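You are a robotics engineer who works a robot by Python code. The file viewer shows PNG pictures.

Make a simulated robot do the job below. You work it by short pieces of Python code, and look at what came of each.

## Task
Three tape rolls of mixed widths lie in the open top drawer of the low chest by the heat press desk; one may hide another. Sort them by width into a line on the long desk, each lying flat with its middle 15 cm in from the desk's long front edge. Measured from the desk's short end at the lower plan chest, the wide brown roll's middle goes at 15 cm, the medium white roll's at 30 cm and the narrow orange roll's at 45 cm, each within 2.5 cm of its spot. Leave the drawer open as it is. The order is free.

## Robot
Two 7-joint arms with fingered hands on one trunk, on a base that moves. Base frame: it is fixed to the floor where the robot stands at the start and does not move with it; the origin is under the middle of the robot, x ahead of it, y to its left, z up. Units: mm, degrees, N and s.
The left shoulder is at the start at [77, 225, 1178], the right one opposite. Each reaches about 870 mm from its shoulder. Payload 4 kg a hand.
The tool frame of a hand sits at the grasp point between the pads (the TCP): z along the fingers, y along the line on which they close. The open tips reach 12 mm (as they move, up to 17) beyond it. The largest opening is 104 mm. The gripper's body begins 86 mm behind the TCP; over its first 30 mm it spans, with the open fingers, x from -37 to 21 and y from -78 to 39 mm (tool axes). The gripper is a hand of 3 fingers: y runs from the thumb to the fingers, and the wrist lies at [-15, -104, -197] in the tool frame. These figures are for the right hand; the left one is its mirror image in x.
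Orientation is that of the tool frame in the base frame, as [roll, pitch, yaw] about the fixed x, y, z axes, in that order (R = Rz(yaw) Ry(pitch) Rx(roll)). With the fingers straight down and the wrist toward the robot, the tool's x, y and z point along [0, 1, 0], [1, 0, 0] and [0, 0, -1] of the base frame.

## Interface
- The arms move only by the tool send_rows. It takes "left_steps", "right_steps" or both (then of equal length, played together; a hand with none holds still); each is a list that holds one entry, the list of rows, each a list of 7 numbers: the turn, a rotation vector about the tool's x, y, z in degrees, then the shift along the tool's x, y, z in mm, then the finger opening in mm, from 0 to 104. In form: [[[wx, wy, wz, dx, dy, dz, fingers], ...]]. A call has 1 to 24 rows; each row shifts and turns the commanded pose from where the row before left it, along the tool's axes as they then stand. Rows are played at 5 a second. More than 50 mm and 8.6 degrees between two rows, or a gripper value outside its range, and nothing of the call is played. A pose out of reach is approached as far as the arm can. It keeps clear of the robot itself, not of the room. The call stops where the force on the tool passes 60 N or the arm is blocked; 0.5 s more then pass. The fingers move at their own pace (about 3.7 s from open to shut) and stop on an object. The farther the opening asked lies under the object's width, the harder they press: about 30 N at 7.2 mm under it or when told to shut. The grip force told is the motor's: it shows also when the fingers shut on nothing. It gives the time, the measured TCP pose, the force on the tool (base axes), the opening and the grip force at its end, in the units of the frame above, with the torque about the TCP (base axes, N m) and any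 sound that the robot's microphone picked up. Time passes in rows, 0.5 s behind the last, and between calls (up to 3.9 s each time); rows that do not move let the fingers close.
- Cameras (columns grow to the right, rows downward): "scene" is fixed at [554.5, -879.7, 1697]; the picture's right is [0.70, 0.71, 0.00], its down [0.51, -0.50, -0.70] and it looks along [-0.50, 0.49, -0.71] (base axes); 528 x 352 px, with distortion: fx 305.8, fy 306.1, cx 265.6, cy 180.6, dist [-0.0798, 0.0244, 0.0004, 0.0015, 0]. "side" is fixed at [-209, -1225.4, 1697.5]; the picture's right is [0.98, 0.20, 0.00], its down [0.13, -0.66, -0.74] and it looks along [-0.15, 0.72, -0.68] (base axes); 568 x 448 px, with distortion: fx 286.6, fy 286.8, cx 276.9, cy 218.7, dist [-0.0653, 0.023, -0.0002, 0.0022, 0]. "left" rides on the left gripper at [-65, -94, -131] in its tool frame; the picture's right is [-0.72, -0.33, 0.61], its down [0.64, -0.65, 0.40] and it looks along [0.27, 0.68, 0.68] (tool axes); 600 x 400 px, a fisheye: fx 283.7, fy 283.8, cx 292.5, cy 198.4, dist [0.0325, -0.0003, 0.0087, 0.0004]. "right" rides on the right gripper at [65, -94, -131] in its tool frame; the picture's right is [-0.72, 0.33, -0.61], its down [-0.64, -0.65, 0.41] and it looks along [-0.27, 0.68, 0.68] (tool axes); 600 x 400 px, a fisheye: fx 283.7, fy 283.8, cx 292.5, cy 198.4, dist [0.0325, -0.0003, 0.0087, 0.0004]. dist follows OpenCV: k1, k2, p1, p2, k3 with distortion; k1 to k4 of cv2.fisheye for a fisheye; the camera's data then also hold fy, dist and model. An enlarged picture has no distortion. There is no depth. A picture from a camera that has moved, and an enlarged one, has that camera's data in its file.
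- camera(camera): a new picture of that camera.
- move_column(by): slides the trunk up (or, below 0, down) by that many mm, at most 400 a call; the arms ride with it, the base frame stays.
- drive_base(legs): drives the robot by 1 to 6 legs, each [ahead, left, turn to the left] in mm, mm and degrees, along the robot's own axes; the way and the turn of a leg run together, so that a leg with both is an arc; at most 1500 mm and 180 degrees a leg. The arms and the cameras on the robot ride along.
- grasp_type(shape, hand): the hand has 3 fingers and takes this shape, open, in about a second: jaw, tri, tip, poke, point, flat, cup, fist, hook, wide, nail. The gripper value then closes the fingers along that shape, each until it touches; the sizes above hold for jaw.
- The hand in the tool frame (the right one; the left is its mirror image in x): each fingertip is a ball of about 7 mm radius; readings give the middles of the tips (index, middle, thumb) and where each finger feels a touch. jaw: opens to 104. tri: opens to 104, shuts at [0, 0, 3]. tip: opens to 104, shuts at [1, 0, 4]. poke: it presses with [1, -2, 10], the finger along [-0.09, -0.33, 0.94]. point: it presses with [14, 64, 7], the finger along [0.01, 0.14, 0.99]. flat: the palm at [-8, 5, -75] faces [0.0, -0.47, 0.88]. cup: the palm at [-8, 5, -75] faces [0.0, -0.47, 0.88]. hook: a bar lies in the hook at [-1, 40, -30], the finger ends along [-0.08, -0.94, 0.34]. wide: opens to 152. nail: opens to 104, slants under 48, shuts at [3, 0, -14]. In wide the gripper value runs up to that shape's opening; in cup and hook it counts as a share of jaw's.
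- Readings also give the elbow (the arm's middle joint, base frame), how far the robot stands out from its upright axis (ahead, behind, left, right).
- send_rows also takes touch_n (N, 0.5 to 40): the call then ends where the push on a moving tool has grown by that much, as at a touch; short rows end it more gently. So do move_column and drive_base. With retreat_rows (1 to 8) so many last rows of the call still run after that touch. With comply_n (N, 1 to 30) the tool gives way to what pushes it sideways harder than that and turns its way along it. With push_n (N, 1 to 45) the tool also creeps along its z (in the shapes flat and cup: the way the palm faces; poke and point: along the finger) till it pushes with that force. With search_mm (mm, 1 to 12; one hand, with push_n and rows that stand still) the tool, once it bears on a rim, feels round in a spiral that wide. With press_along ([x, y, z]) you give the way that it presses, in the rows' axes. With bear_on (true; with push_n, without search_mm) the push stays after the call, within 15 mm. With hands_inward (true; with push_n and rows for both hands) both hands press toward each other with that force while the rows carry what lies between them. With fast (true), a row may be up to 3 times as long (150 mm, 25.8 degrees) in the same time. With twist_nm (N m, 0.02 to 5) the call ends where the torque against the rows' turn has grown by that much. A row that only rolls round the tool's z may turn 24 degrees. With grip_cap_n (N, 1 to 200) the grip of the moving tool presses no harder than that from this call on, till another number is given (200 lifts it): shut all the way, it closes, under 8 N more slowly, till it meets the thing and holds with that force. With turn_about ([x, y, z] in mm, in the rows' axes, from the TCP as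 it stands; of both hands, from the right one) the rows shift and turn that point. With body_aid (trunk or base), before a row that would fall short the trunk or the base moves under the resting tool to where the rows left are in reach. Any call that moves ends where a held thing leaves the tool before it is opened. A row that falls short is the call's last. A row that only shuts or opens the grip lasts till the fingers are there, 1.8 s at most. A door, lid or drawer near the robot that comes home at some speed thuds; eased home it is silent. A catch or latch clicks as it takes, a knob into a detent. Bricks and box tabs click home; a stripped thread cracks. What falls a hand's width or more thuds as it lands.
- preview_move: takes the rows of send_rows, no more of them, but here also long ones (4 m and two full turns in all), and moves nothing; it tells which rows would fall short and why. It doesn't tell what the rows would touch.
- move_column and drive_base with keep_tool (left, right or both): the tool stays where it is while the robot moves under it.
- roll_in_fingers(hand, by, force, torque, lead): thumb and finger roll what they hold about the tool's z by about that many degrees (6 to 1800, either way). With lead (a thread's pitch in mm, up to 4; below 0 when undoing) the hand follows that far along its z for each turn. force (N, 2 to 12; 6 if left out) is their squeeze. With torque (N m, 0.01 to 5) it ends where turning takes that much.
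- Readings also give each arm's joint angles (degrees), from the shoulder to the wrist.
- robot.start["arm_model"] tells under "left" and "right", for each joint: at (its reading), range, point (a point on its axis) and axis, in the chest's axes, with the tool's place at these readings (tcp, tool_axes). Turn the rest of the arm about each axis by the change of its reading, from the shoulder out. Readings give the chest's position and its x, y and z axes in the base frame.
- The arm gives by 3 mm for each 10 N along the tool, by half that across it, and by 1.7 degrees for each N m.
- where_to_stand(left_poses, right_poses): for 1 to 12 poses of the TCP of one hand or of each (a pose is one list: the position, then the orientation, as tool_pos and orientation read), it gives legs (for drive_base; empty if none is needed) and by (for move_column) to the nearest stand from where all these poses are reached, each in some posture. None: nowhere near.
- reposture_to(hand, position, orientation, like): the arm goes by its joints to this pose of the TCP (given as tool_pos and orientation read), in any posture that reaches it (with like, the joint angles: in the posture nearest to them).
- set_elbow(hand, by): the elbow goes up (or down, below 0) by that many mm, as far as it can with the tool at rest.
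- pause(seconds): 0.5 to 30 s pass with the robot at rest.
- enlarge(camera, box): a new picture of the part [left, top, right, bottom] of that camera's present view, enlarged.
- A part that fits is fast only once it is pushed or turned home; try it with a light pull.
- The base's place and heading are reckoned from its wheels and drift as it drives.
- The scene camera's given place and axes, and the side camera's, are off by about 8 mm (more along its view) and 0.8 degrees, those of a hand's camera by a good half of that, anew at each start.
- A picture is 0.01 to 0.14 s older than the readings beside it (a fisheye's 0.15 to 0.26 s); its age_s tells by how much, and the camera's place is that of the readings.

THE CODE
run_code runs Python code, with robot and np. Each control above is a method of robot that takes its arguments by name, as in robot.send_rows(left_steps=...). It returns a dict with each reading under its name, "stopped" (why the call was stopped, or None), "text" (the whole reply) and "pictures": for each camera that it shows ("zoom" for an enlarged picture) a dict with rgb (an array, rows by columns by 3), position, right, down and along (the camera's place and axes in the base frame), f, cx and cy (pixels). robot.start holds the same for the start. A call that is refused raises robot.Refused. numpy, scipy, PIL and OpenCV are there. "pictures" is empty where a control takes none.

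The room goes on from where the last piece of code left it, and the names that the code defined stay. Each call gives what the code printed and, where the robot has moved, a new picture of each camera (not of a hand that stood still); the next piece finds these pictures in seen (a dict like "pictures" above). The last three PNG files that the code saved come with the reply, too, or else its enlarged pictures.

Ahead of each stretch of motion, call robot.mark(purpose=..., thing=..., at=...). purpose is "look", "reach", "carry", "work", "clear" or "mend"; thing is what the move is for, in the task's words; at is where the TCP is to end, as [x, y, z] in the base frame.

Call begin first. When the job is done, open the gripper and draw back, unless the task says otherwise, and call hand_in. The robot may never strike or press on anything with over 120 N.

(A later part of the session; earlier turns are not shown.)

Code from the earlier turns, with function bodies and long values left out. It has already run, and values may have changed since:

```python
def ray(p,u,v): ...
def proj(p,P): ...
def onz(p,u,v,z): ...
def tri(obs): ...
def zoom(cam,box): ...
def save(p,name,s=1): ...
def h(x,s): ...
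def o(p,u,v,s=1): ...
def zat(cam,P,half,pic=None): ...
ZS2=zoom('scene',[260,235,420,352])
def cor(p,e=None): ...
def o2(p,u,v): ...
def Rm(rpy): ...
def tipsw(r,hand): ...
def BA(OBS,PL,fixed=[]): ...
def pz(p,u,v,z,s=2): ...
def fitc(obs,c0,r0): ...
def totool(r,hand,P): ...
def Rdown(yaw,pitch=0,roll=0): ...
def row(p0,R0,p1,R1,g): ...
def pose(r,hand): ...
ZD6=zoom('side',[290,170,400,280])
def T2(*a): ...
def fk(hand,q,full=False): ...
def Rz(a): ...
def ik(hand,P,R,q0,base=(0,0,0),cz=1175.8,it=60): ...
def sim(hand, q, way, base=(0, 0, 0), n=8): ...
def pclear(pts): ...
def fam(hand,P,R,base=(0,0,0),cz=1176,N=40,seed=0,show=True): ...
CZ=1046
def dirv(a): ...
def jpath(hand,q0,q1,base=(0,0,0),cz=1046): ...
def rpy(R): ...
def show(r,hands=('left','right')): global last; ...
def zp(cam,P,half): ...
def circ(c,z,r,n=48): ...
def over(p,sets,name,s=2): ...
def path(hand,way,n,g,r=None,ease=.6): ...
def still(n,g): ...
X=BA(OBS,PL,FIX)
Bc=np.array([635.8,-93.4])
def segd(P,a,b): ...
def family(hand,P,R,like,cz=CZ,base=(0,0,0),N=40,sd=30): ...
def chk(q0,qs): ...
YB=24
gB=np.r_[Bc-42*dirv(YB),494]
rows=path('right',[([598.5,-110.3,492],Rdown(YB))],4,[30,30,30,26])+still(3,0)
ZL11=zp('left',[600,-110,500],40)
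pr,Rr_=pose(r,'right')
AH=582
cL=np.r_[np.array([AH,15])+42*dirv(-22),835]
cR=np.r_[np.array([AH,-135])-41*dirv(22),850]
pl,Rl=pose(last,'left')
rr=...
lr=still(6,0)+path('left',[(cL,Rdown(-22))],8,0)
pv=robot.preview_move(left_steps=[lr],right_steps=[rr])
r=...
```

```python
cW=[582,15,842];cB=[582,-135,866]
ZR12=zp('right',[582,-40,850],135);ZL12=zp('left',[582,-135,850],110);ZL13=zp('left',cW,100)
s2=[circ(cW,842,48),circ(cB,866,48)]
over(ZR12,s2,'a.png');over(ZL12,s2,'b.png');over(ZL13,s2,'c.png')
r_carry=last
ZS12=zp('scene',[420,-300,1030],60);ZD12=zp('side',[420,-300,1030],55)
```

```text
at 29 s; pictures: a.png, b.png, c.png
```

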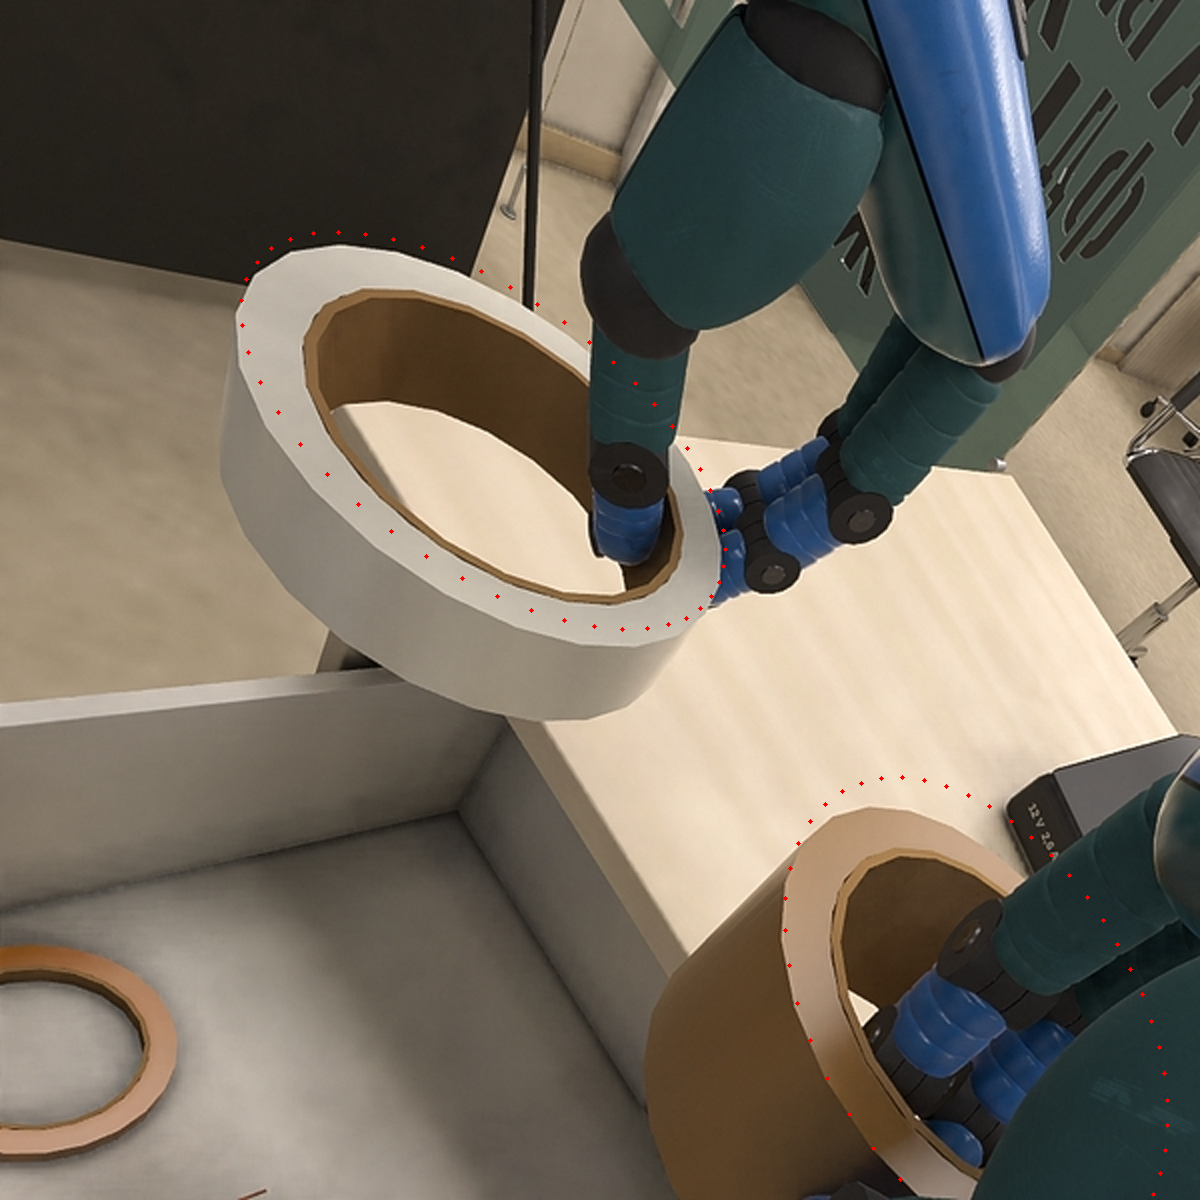

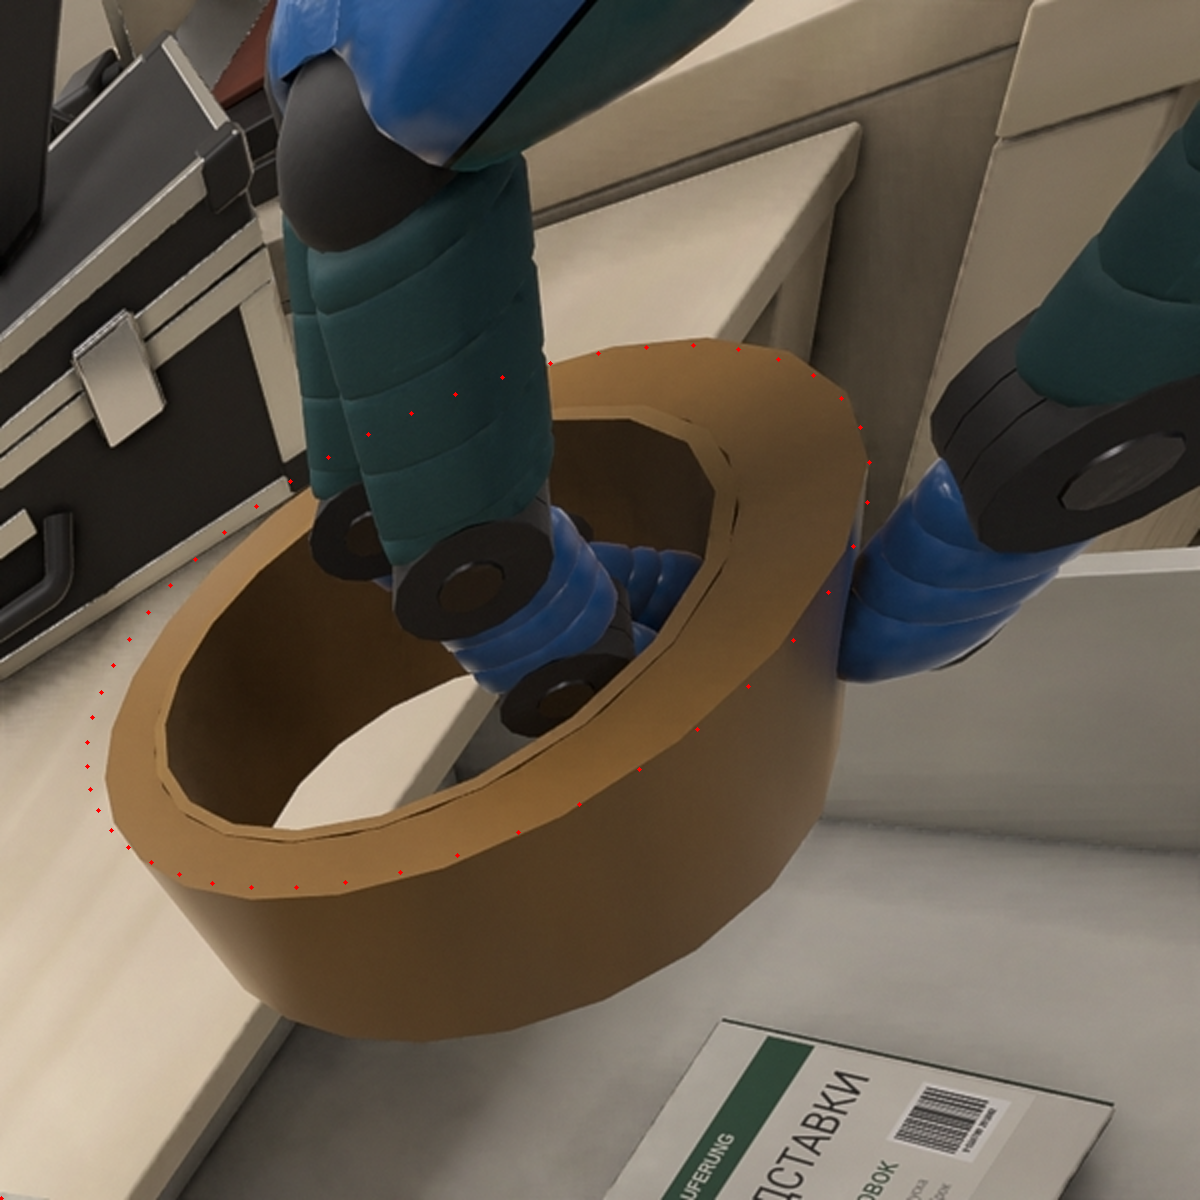

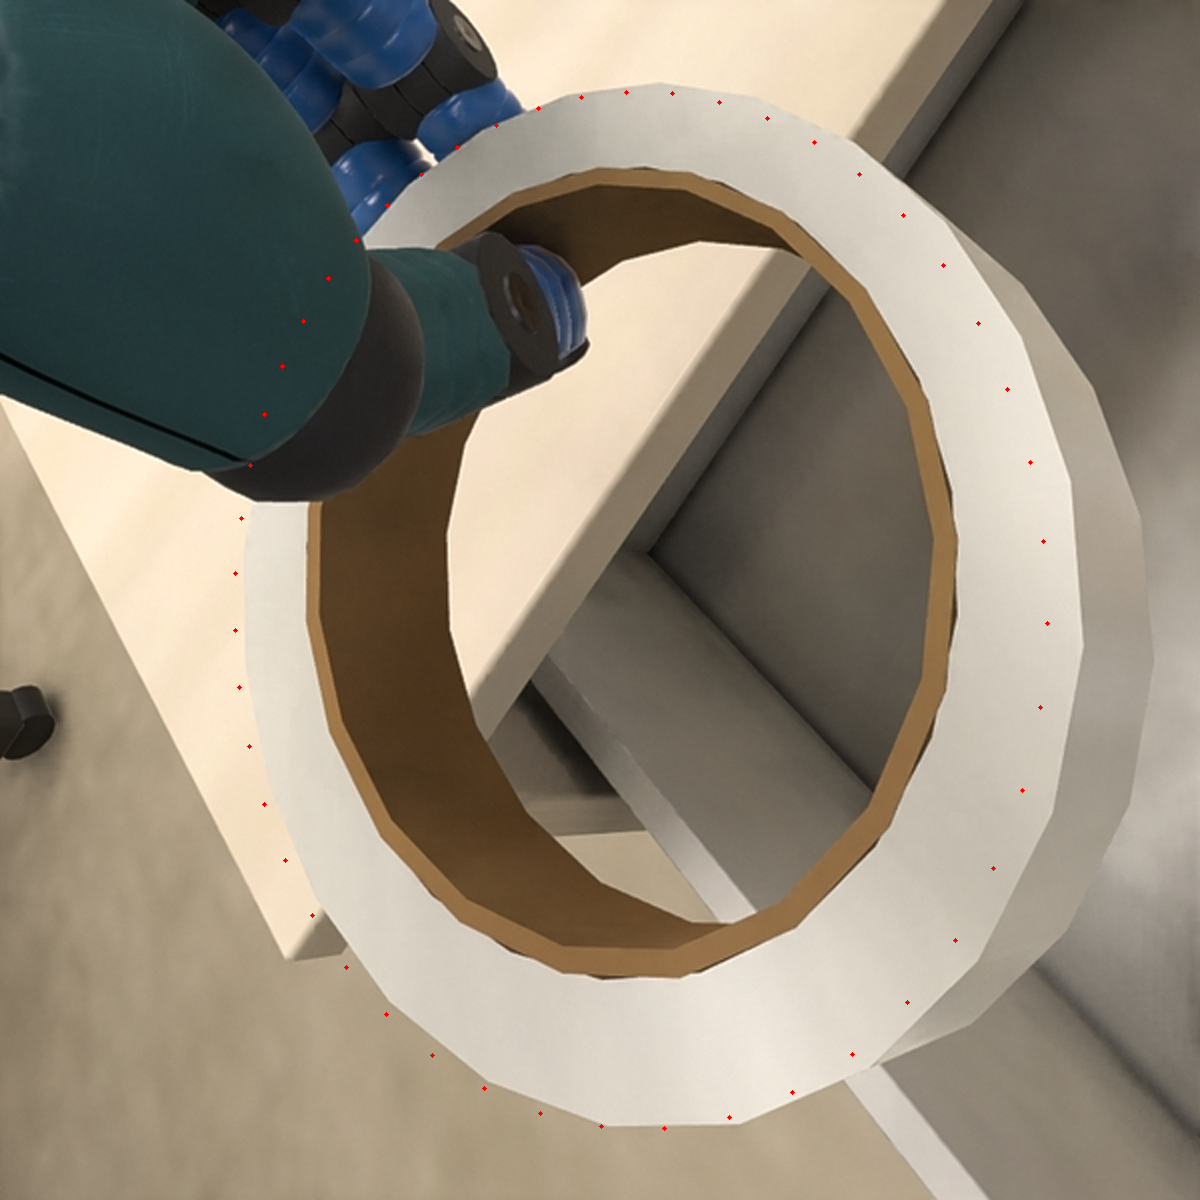

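```python
tW=(np.array([581.5,12,842])-pose(last,'left')[0])@pose(last,'left')[1];tB=(np.array([581,-134.5,863])-pose(last,'right')[0])@pose(last,'right')[1];print(tW,tB)
robot.mark(purpose='carry',thing='wide brown roll and medium white roll',at=[-1113,-518,782])
r=robot.drive_base(legs=[[-949,26,0]]);show(r)
ZD13=zp('side',[-950,25,300],95);ZS13=zp('scene',[-600,-150,900],80)
def armpts(r):
    return np.r_[tipsw(r,'left'),tipsw(r,'right'),[r['left_elbow'],r['right_elbow']]]
def held(r,hand,t): p,R=pose(r,hand);return p+R@t
w,b=held(r,'left',tW),held(r,'right',tB)
bx,by,bh=r['robot x, y, heading']
over(ZD13,[circ([bx,by],60,385)],'a.png');over(ZS13,[armpts(r),circ(w,w[2],48),circ(b,b[2],48)],'b.png')
ZD14=zp('side',(w+b)/2,40);over(ZD14,[armpts(r),circ(w,w[2],48),circ(b,b[2],48)],'c.png')
```

```text
[ -1.21658394 -40.46463628  -9.31413625] [ -1.97347961  37.33067332 -13.69657649]
t 33.7 stopped None base [-985.1, 17.0, 2.3] chest [-979.6, 15.3, 1045.8] out [673.0, 331.0, 365.0, 539.0]
  left {'tool_pos': [-363.6, 40.2, 832.7], 'orientation': [179.8, 0.0, 70.3], 'force': [0.4, 0.1, -1.1], 'wrist_torque': [-0.01, -0.06, -0.04], 'gripper_width': 7.5, 'finger_force': 20.0, 'shape': 'jaw', 'fingertips': [[-3.8, 10.4, 4.4], [11.0, 9.6, 4.1], [1.2, -10.6, 2.3]], 'touch': [[-4.5, 6.3, 3.9], [10.1, 5.3, 4.9], [0.0, -5.7, 1.5]], 'joint angles': [53.5, 24.0, -36.3, 96.6, 35.2, -86.9, 33.2], 'elbow': [-636.9, 324.8, 897.3]}
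  right {'tool_pos': [-434.4, -108.3, 849.2], 'orientation': [-179.7, 0.0, 114.0], 'force': [0.2, 0.6, -1.4], 'wrist_torque': [-0.02, 0.03, -0.01], 'gripper_width': 7.0, 'finger_force': 27.7, 'shape': 'jaw', 'fingertips': [[6.4, 10.2, 3.8], [-10.6, 9.3, 3.6], [0.7, -13.3, 1.9]], 'touch': [[7.7, 5.7, 3.8], [-12.2, 5.9, 3.6], [0.3, -8.7, 2.9]], 'joint angles': [48.8, 61.2, -40.7, 121.5, 56.8, -75.6, 41.9], 'elbow': [-682.6, -435.5, 976.7]}
at 34 s; pictures: scene, right, left, side, a.png, b.png, c.png
```

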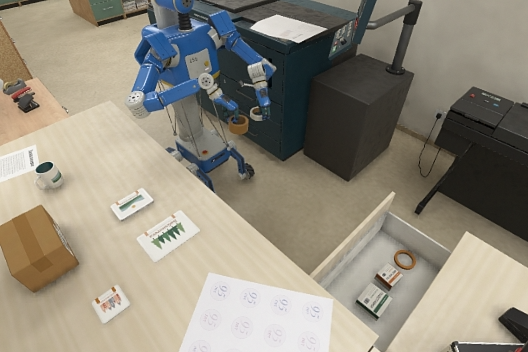

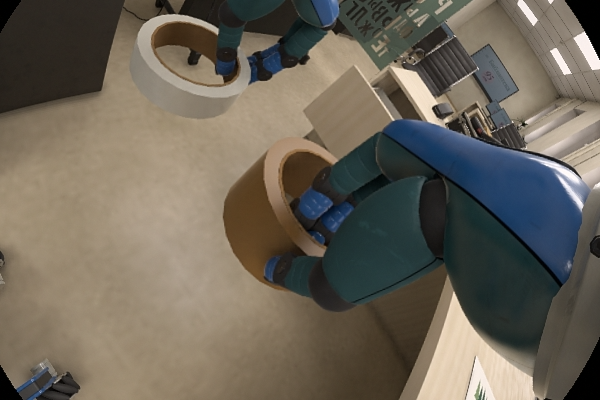

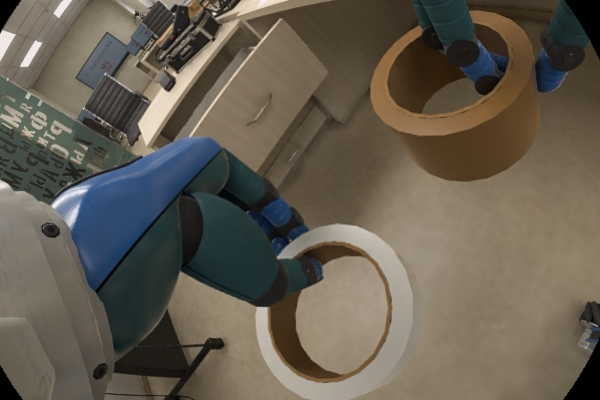

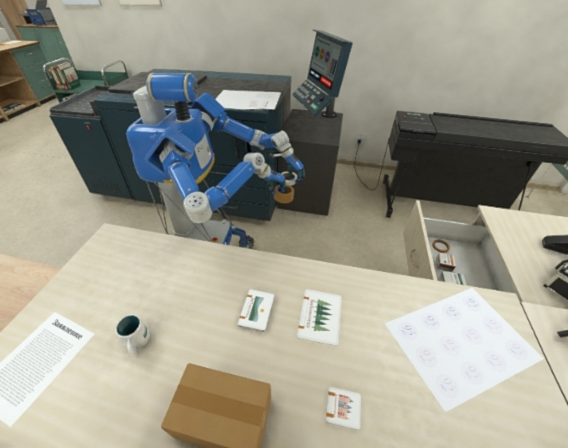

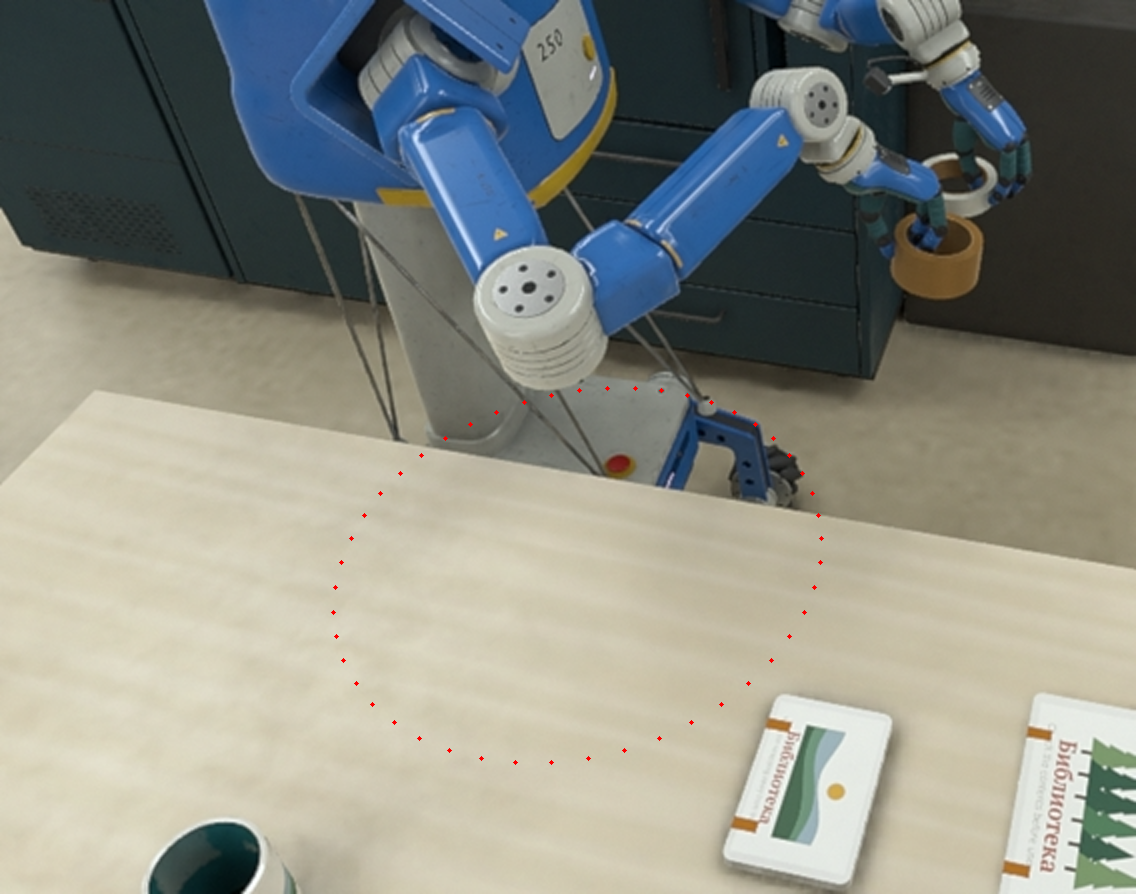

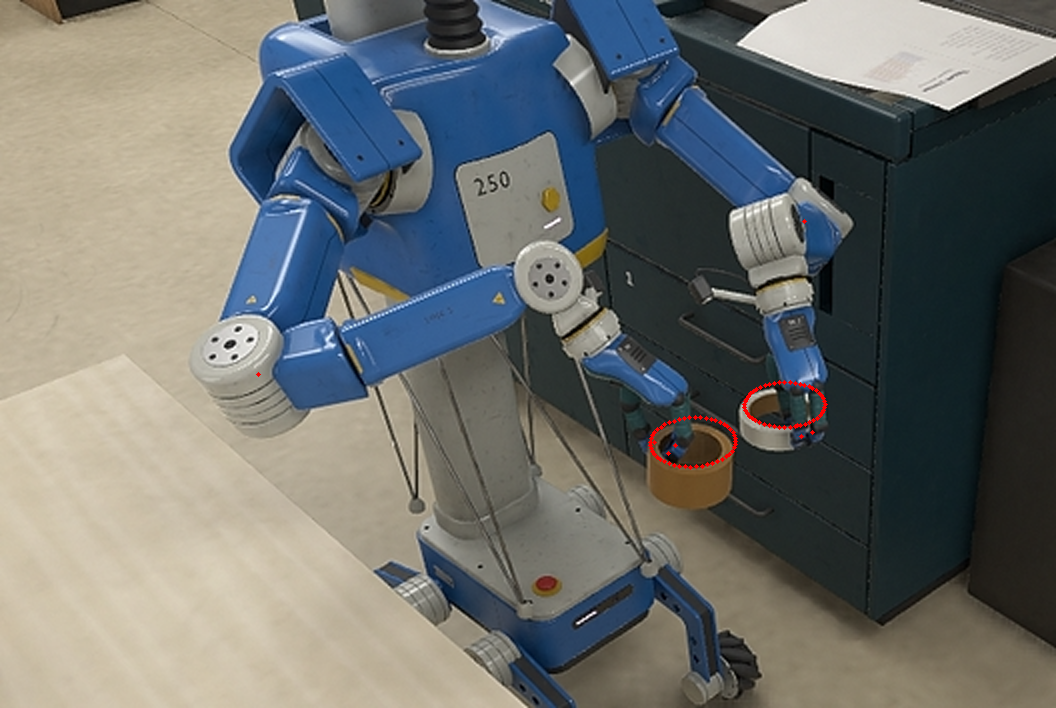

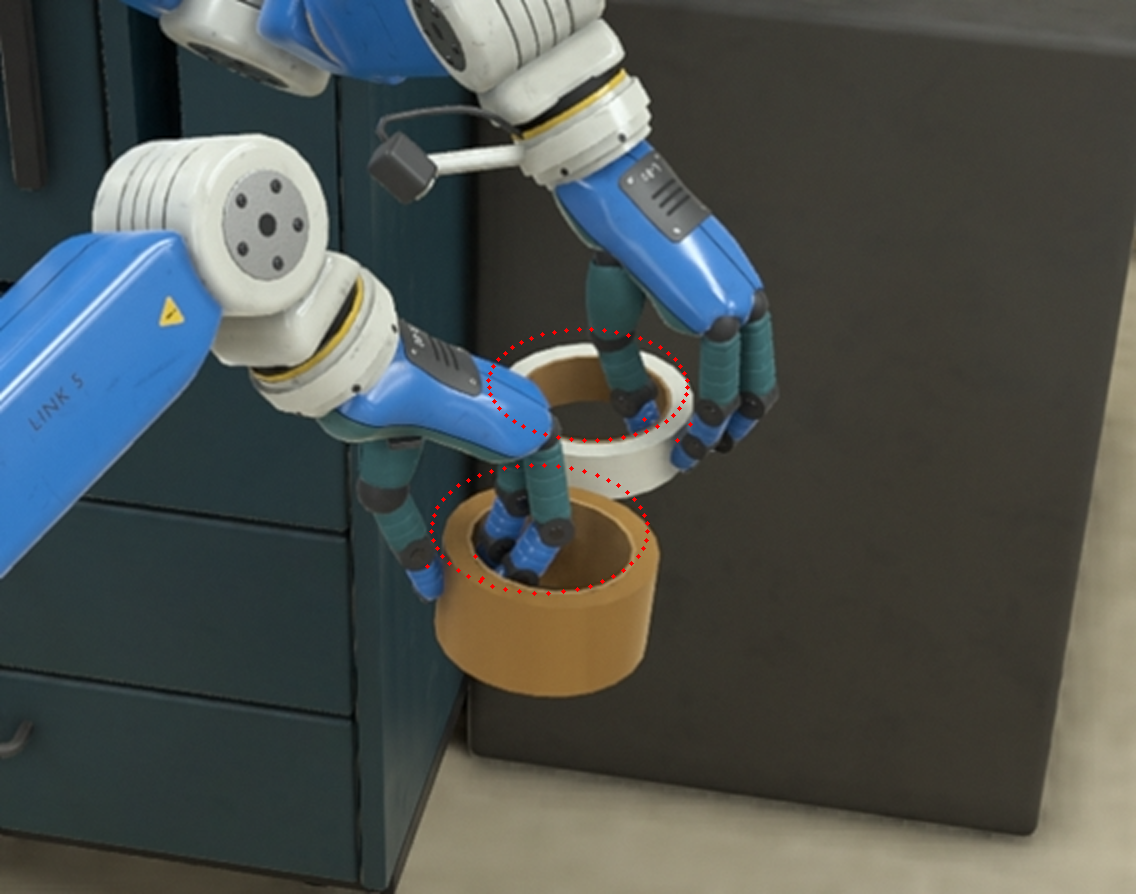

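```python
def joints_w(r,hand):
    P,R,pts,axs=fk(hand,r[hand+'_joint angles'],True);Rc=np.array(r['chest axes']).T
    return pts@Rc.T+r['chest position'],axs@Rc.T
pts,axs=joints_w(last,'right')
ec=T2((ZS13,229,344),(ZD13,529,287));wc=T2((ZS13,549,278),(ZD14,267,224))
print(ec,pts[3].round(),axs[3].round(2),last['right_elbow']);print(wc,pts[5].round(),axs[5].round(2))
print('estop',T2((ZS13,546,582),(ZD13,619,463)),T2((ZS2,377,21),(ZD6,750,765)))
print('white',fitc([(ZD14,[(585,343),(693,400),(600,453),(520,360)]),(ZS13,[(739,408),(765,387),(770,429)])],w,48),w)
save(ZS12,'a.png',2);save(ZD12,'b.png',2)
print('wheel',[ (pz(ZS13,u,v,z)).round() for u,v,z in ((759,660,75),(735,700,0),(725,632,150))], T2((ZS13,694,688),(ZD13,752,505)))
ZR14=zoom('right',[250,220,600,400]);save(ZR14,'c.png',1.5)
```

```text
(array([-678.1, -455.1, 1022. ]), [0.1, 0.1]) [-679. -435.  978.] [ 0.05 -0.27  0.96] [-682.6, -435.5, 976.7]
(array([-491.9, -189.9, 1061.3]), [0.1, 0.1]) [-524. -162. 1047.] [ 0.79 -0.46  0.4 ]
estop (array([-856.7,  -42.6,  351.1]), [0.4, 0.4]) (array([118. , -61.4, 347.8]), [0.8, 0.8])
white (array([-395.9,   34.5,  847.9,   46.2]), np.float64(1.8)) [-402.13674522   52.70593576  841.87283156]
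wheel [array([-697.,  265.,   75.]), array([-710.,  214.,    0.]), array([-733.,  220.,  150.])] (array([-736. ,  144.5,   72.2]), [7.1, 7.1])
at 34 s; pictures: a.png, b.png, c.png
```

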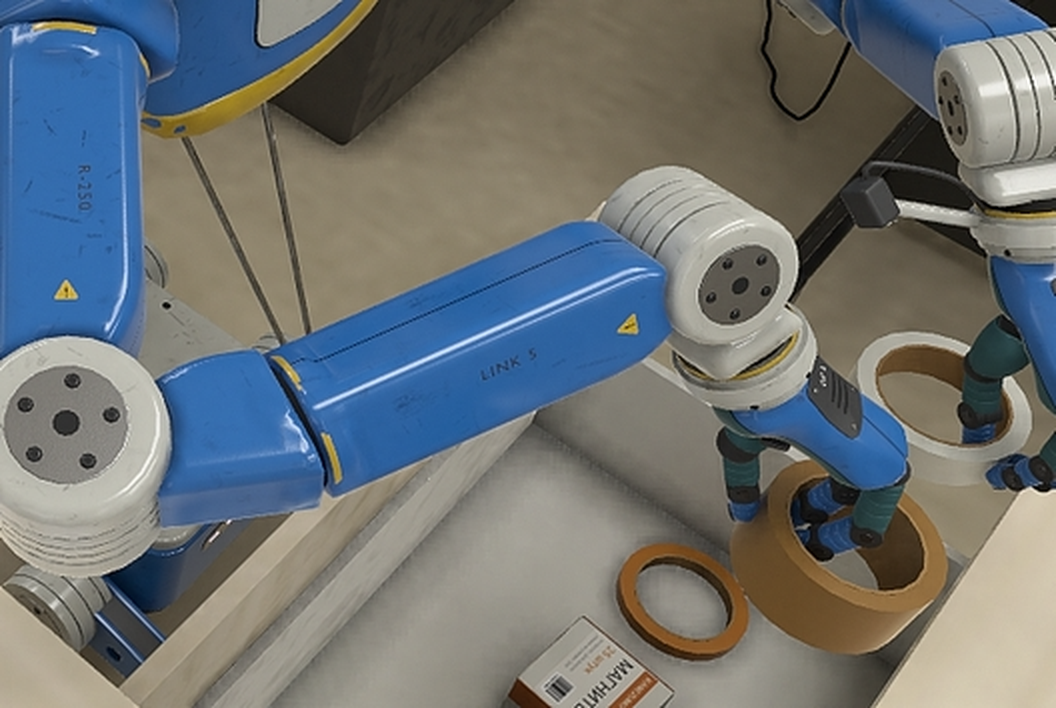

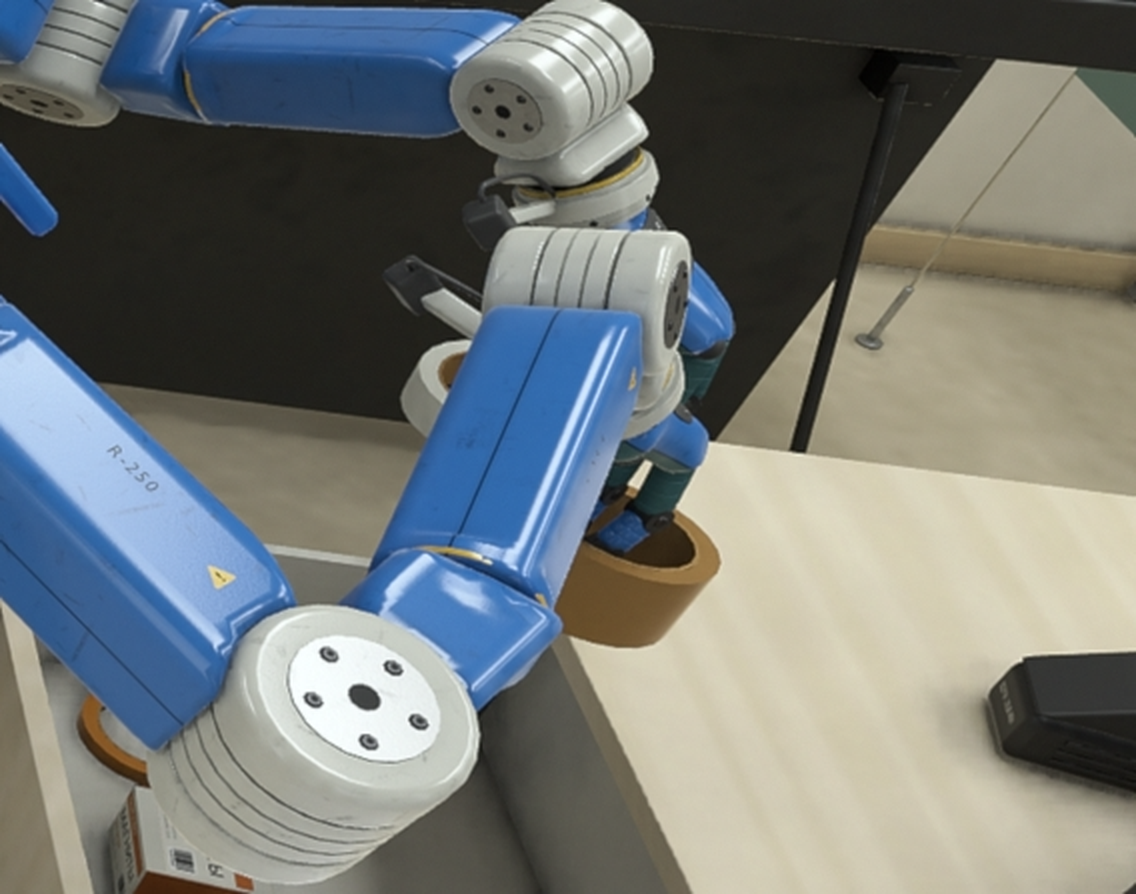

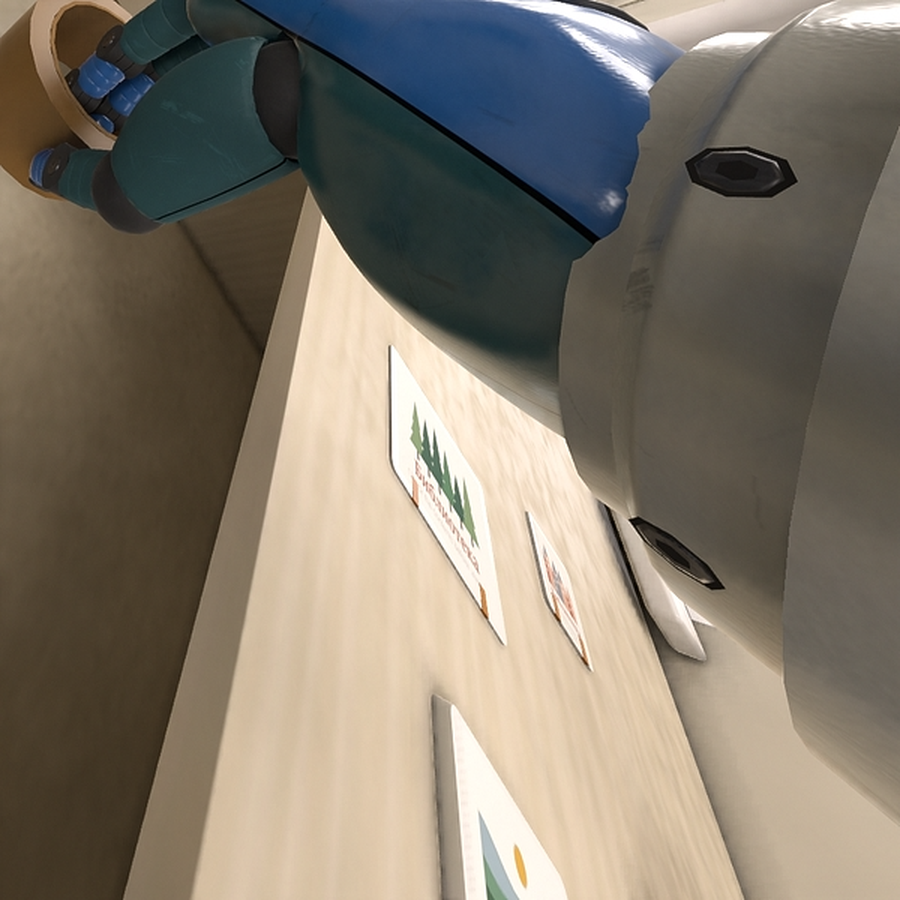

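```python
F0=np.array([T2((ZS12,66,422),(ZD12,364,697))[0],T2((ZS12,740,285),(ZD12,678,304))[0],[118,-61.4,347.8]])
F1=np.array([ec[0],wc[0],[-856.7,-42.6,351.1]])
def rigid(a,b):
    a,b=np.array(a)[:,:2],np.array(b)[:,:2];ca,cb=a.mean(0),b.mean(0);p,q=a-ca,b-cb
    th=np.degrees(np.arctan2((p[:,0]*q[:,1]-p[:,1]*q[:,0]).sum(),(p*q).sum()));R=Rz(th)[:2,:2]
    return np.r_[cb-R@ca,th],(q-p@R.T).round(1)
bt,res=rigid(F0,F1);print(F0,bt,res)
def leg(bt,goal):
    th=goal[2]-bt[2];d=Rz(-bt[2]-th/2)[:2,:2]@(np.array(goal[:2])-bt[:2])/np.sinc(th/360)
    return [float(d[0]),float(d[1]),float(th)]
lg=leg(bt,[-952,25,-91.4]);print(lg)
if bt[1]>-5:
    r=robot.drive_base(legs=[lg]);show(r)
    w,b=held(r,'left',tW),held(r,'right',tB);print(w,b)
    s3=[armpts(r),circ(w,w[2],48),circ(b,b[2],48)]
    ZD15=zp('side',(w+b)/2+[0,100,60],85);ZS15=zp('scene',(w+b)/2+[0,100,60],55)
    over(ZD15,s3,'a.png');over(ZS15,s3,'b.png')
```

```text
[[ 287.5 -478.  1021.1]
 [ 480.3 -218.5 1061.1]
 [ 118.   -61.4  347.8]] [-976.88910098   16.17888282    1.39335067] [[-0.2 -0.4]
 [-0.5  0.7]
 [ 0.7 -0.3]]
[12.703988619182043, 26.65662478305229, -92.79335067327628]
t 37.8 stopped stopped in leg 1: the held thing left the tool; the commanded pose is now the measured one base [-970.9, 29.8, -61.1] chest [-969.0, 24.3, 1046.0] out [673.0, 332.0, 365.0, 539.0]
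  left {'tool_pos': [-671.2, -515.0, 832.4], 'orientation': [179.8, 0.0, 6.9], 'force': [-0.1, 0.2, -0.6], 'wrist_torque': [-0.02, -0.04, -0.01], 'gripper_width': 7.6, 'finger_force': 20.0, 'shape': 'jaw', 'fingertips': [[-5.1, 9.7, 3.6], [10.8, 9.9, 4.5], [1.2, -10.6, 2.3]], 'touch': [[-4.8, 6.4, 3.3], [10.2, 4.7, 3.9], [-0.2, -6.4, 1.7]], 'joint angles': [53.5, 24.0, -36.3, 96.7, 35.2, -87.0, 33.2], 'elbow': [-538.9, -144.0, 897.1]}
  right {'tool_pos': [-833.8, -519.8, 849.2], 'orientation': [-179.9, 0.2, 50.7], 'force': [0.9, -0.1, 0.1], 'wrist_torque': [0.01, 0.0, -0.03], 'gripper_width': 0.0, 'finger_force': 28.4, 'shape': 'jaw', 'fingertips': [[3.2, 1.0, 2.5], [-13.3, 1.0, 1.6], [-3.6, -0.9, -1.3]], 'joint angles': [48.8, 61.3, -40.6, 121.6, 56.7, -75.6, 42.0], 'elbow': [-1237.2, -447.0, 978.7]}
  {'stopped in leg 1': 'the held thing left the tool; the commanded pose is now the measured one'}
[-677.27294245 -474.9425596   841.57283156] [-806.11338805 -544.94996676  862.83820703]
at 38 s; pictures: scene, right, left, side, a.png, b.png
```

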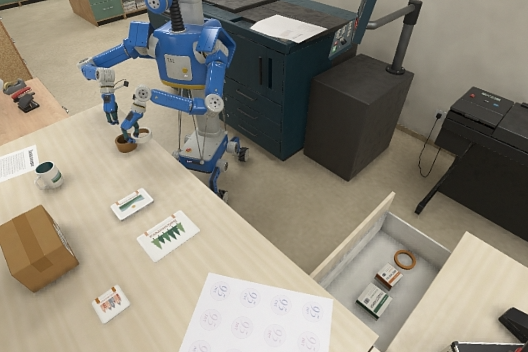

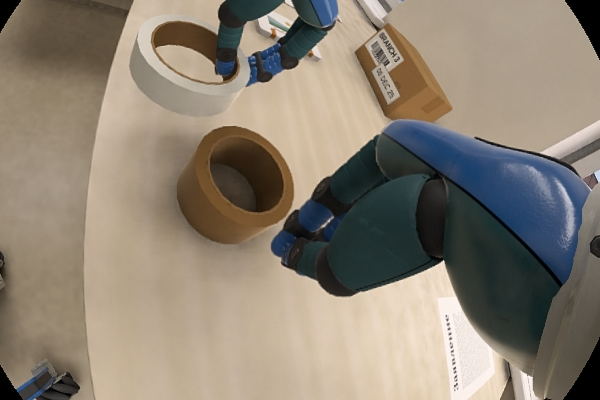

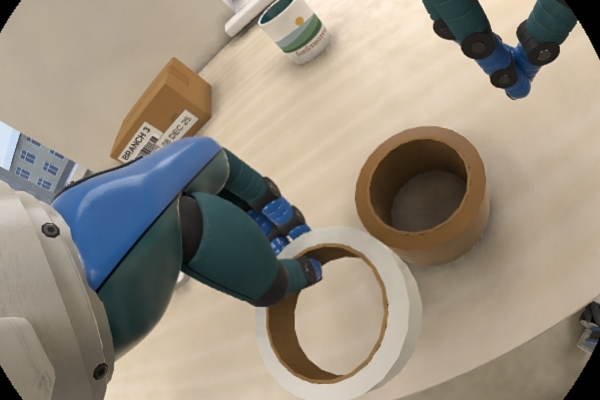

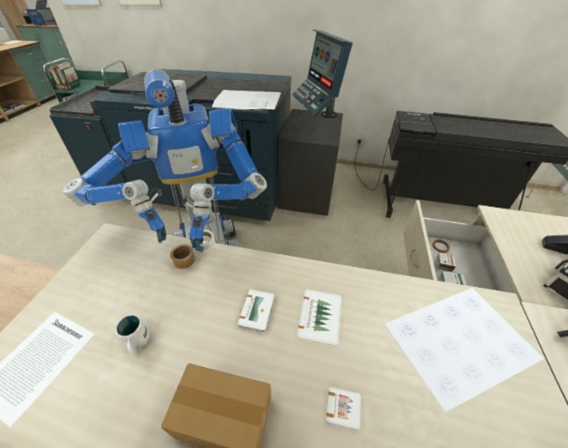

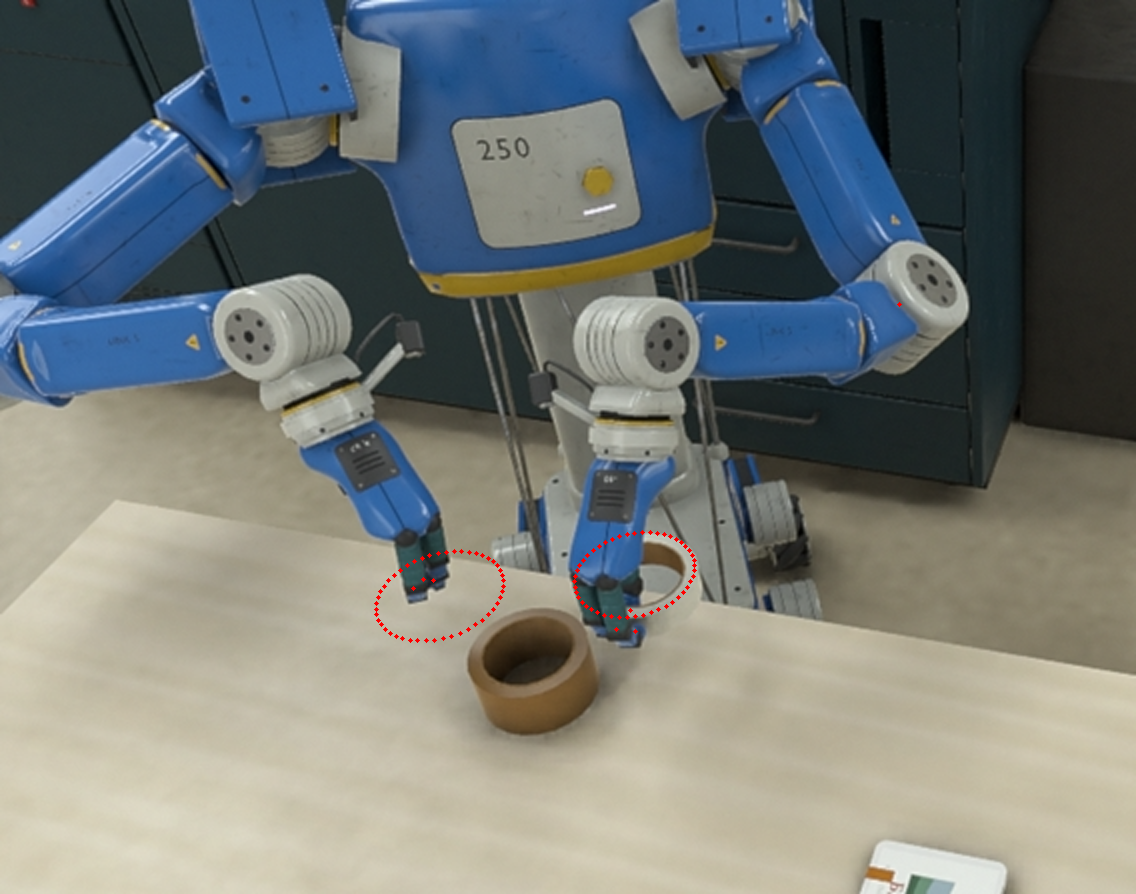

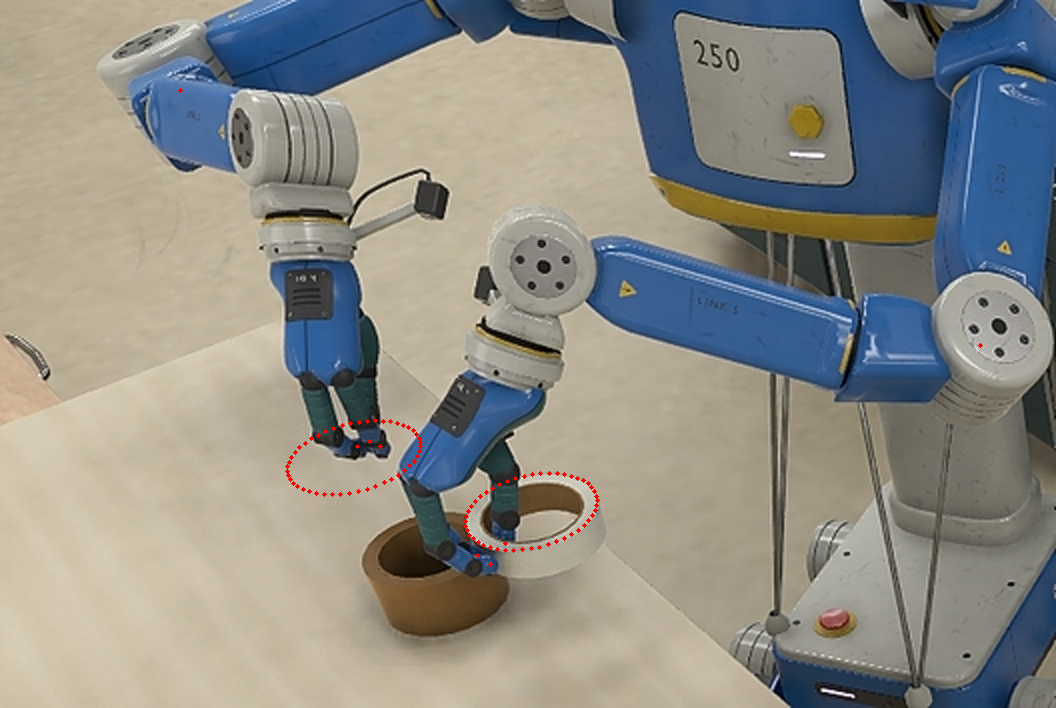

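```python
print(last['text'][:400])
b0=tri([(cor(dict(seen['right'],cam='right')),246,173),(cor(dict(seen['left'],cam='left')),420,185)]);print(b0);b0=b0[0]
ZR15=zp('right',(b0+w)/2,130);ZL15=zp('left',b0,85);ZD16=zp('side',b0,25)
for z,n in((ZR15,'a'),(ZL15,'b'),(ZD16,'c')): over(z,[circ(b0,798.5,48)],n+'.png')
```

```text
time: 37.8
left_tool_pos: [-671.2, -515.0, 832.4]
left_orientation: [179.8, 0.0, 6.9]
left_force: [-0.1, 0.2, -0.6]
left_wrist_torque: [-0.02, -0.04, -0.01]
left_gripper_width: 7.6
left_finger_force: 20.0
left_shape: jaw
left_fingertips: [[-5.1, 9.7, 3.6], [10.8, 9.9, 4.5], [1.2, -10.6, 2.3]]
left_touch: [[-4.8, 6.4, 3.3], [10.2, 4.7, 3.9], [-0.2, -6.4, 1.7]]
left_joint angles: [53.5, 24.0, -36.3,
(array([-754.5, -533.1,  797. ]), [0.2, 0.2])
at 38 s; pictures: a.png, b.png, c.png
```

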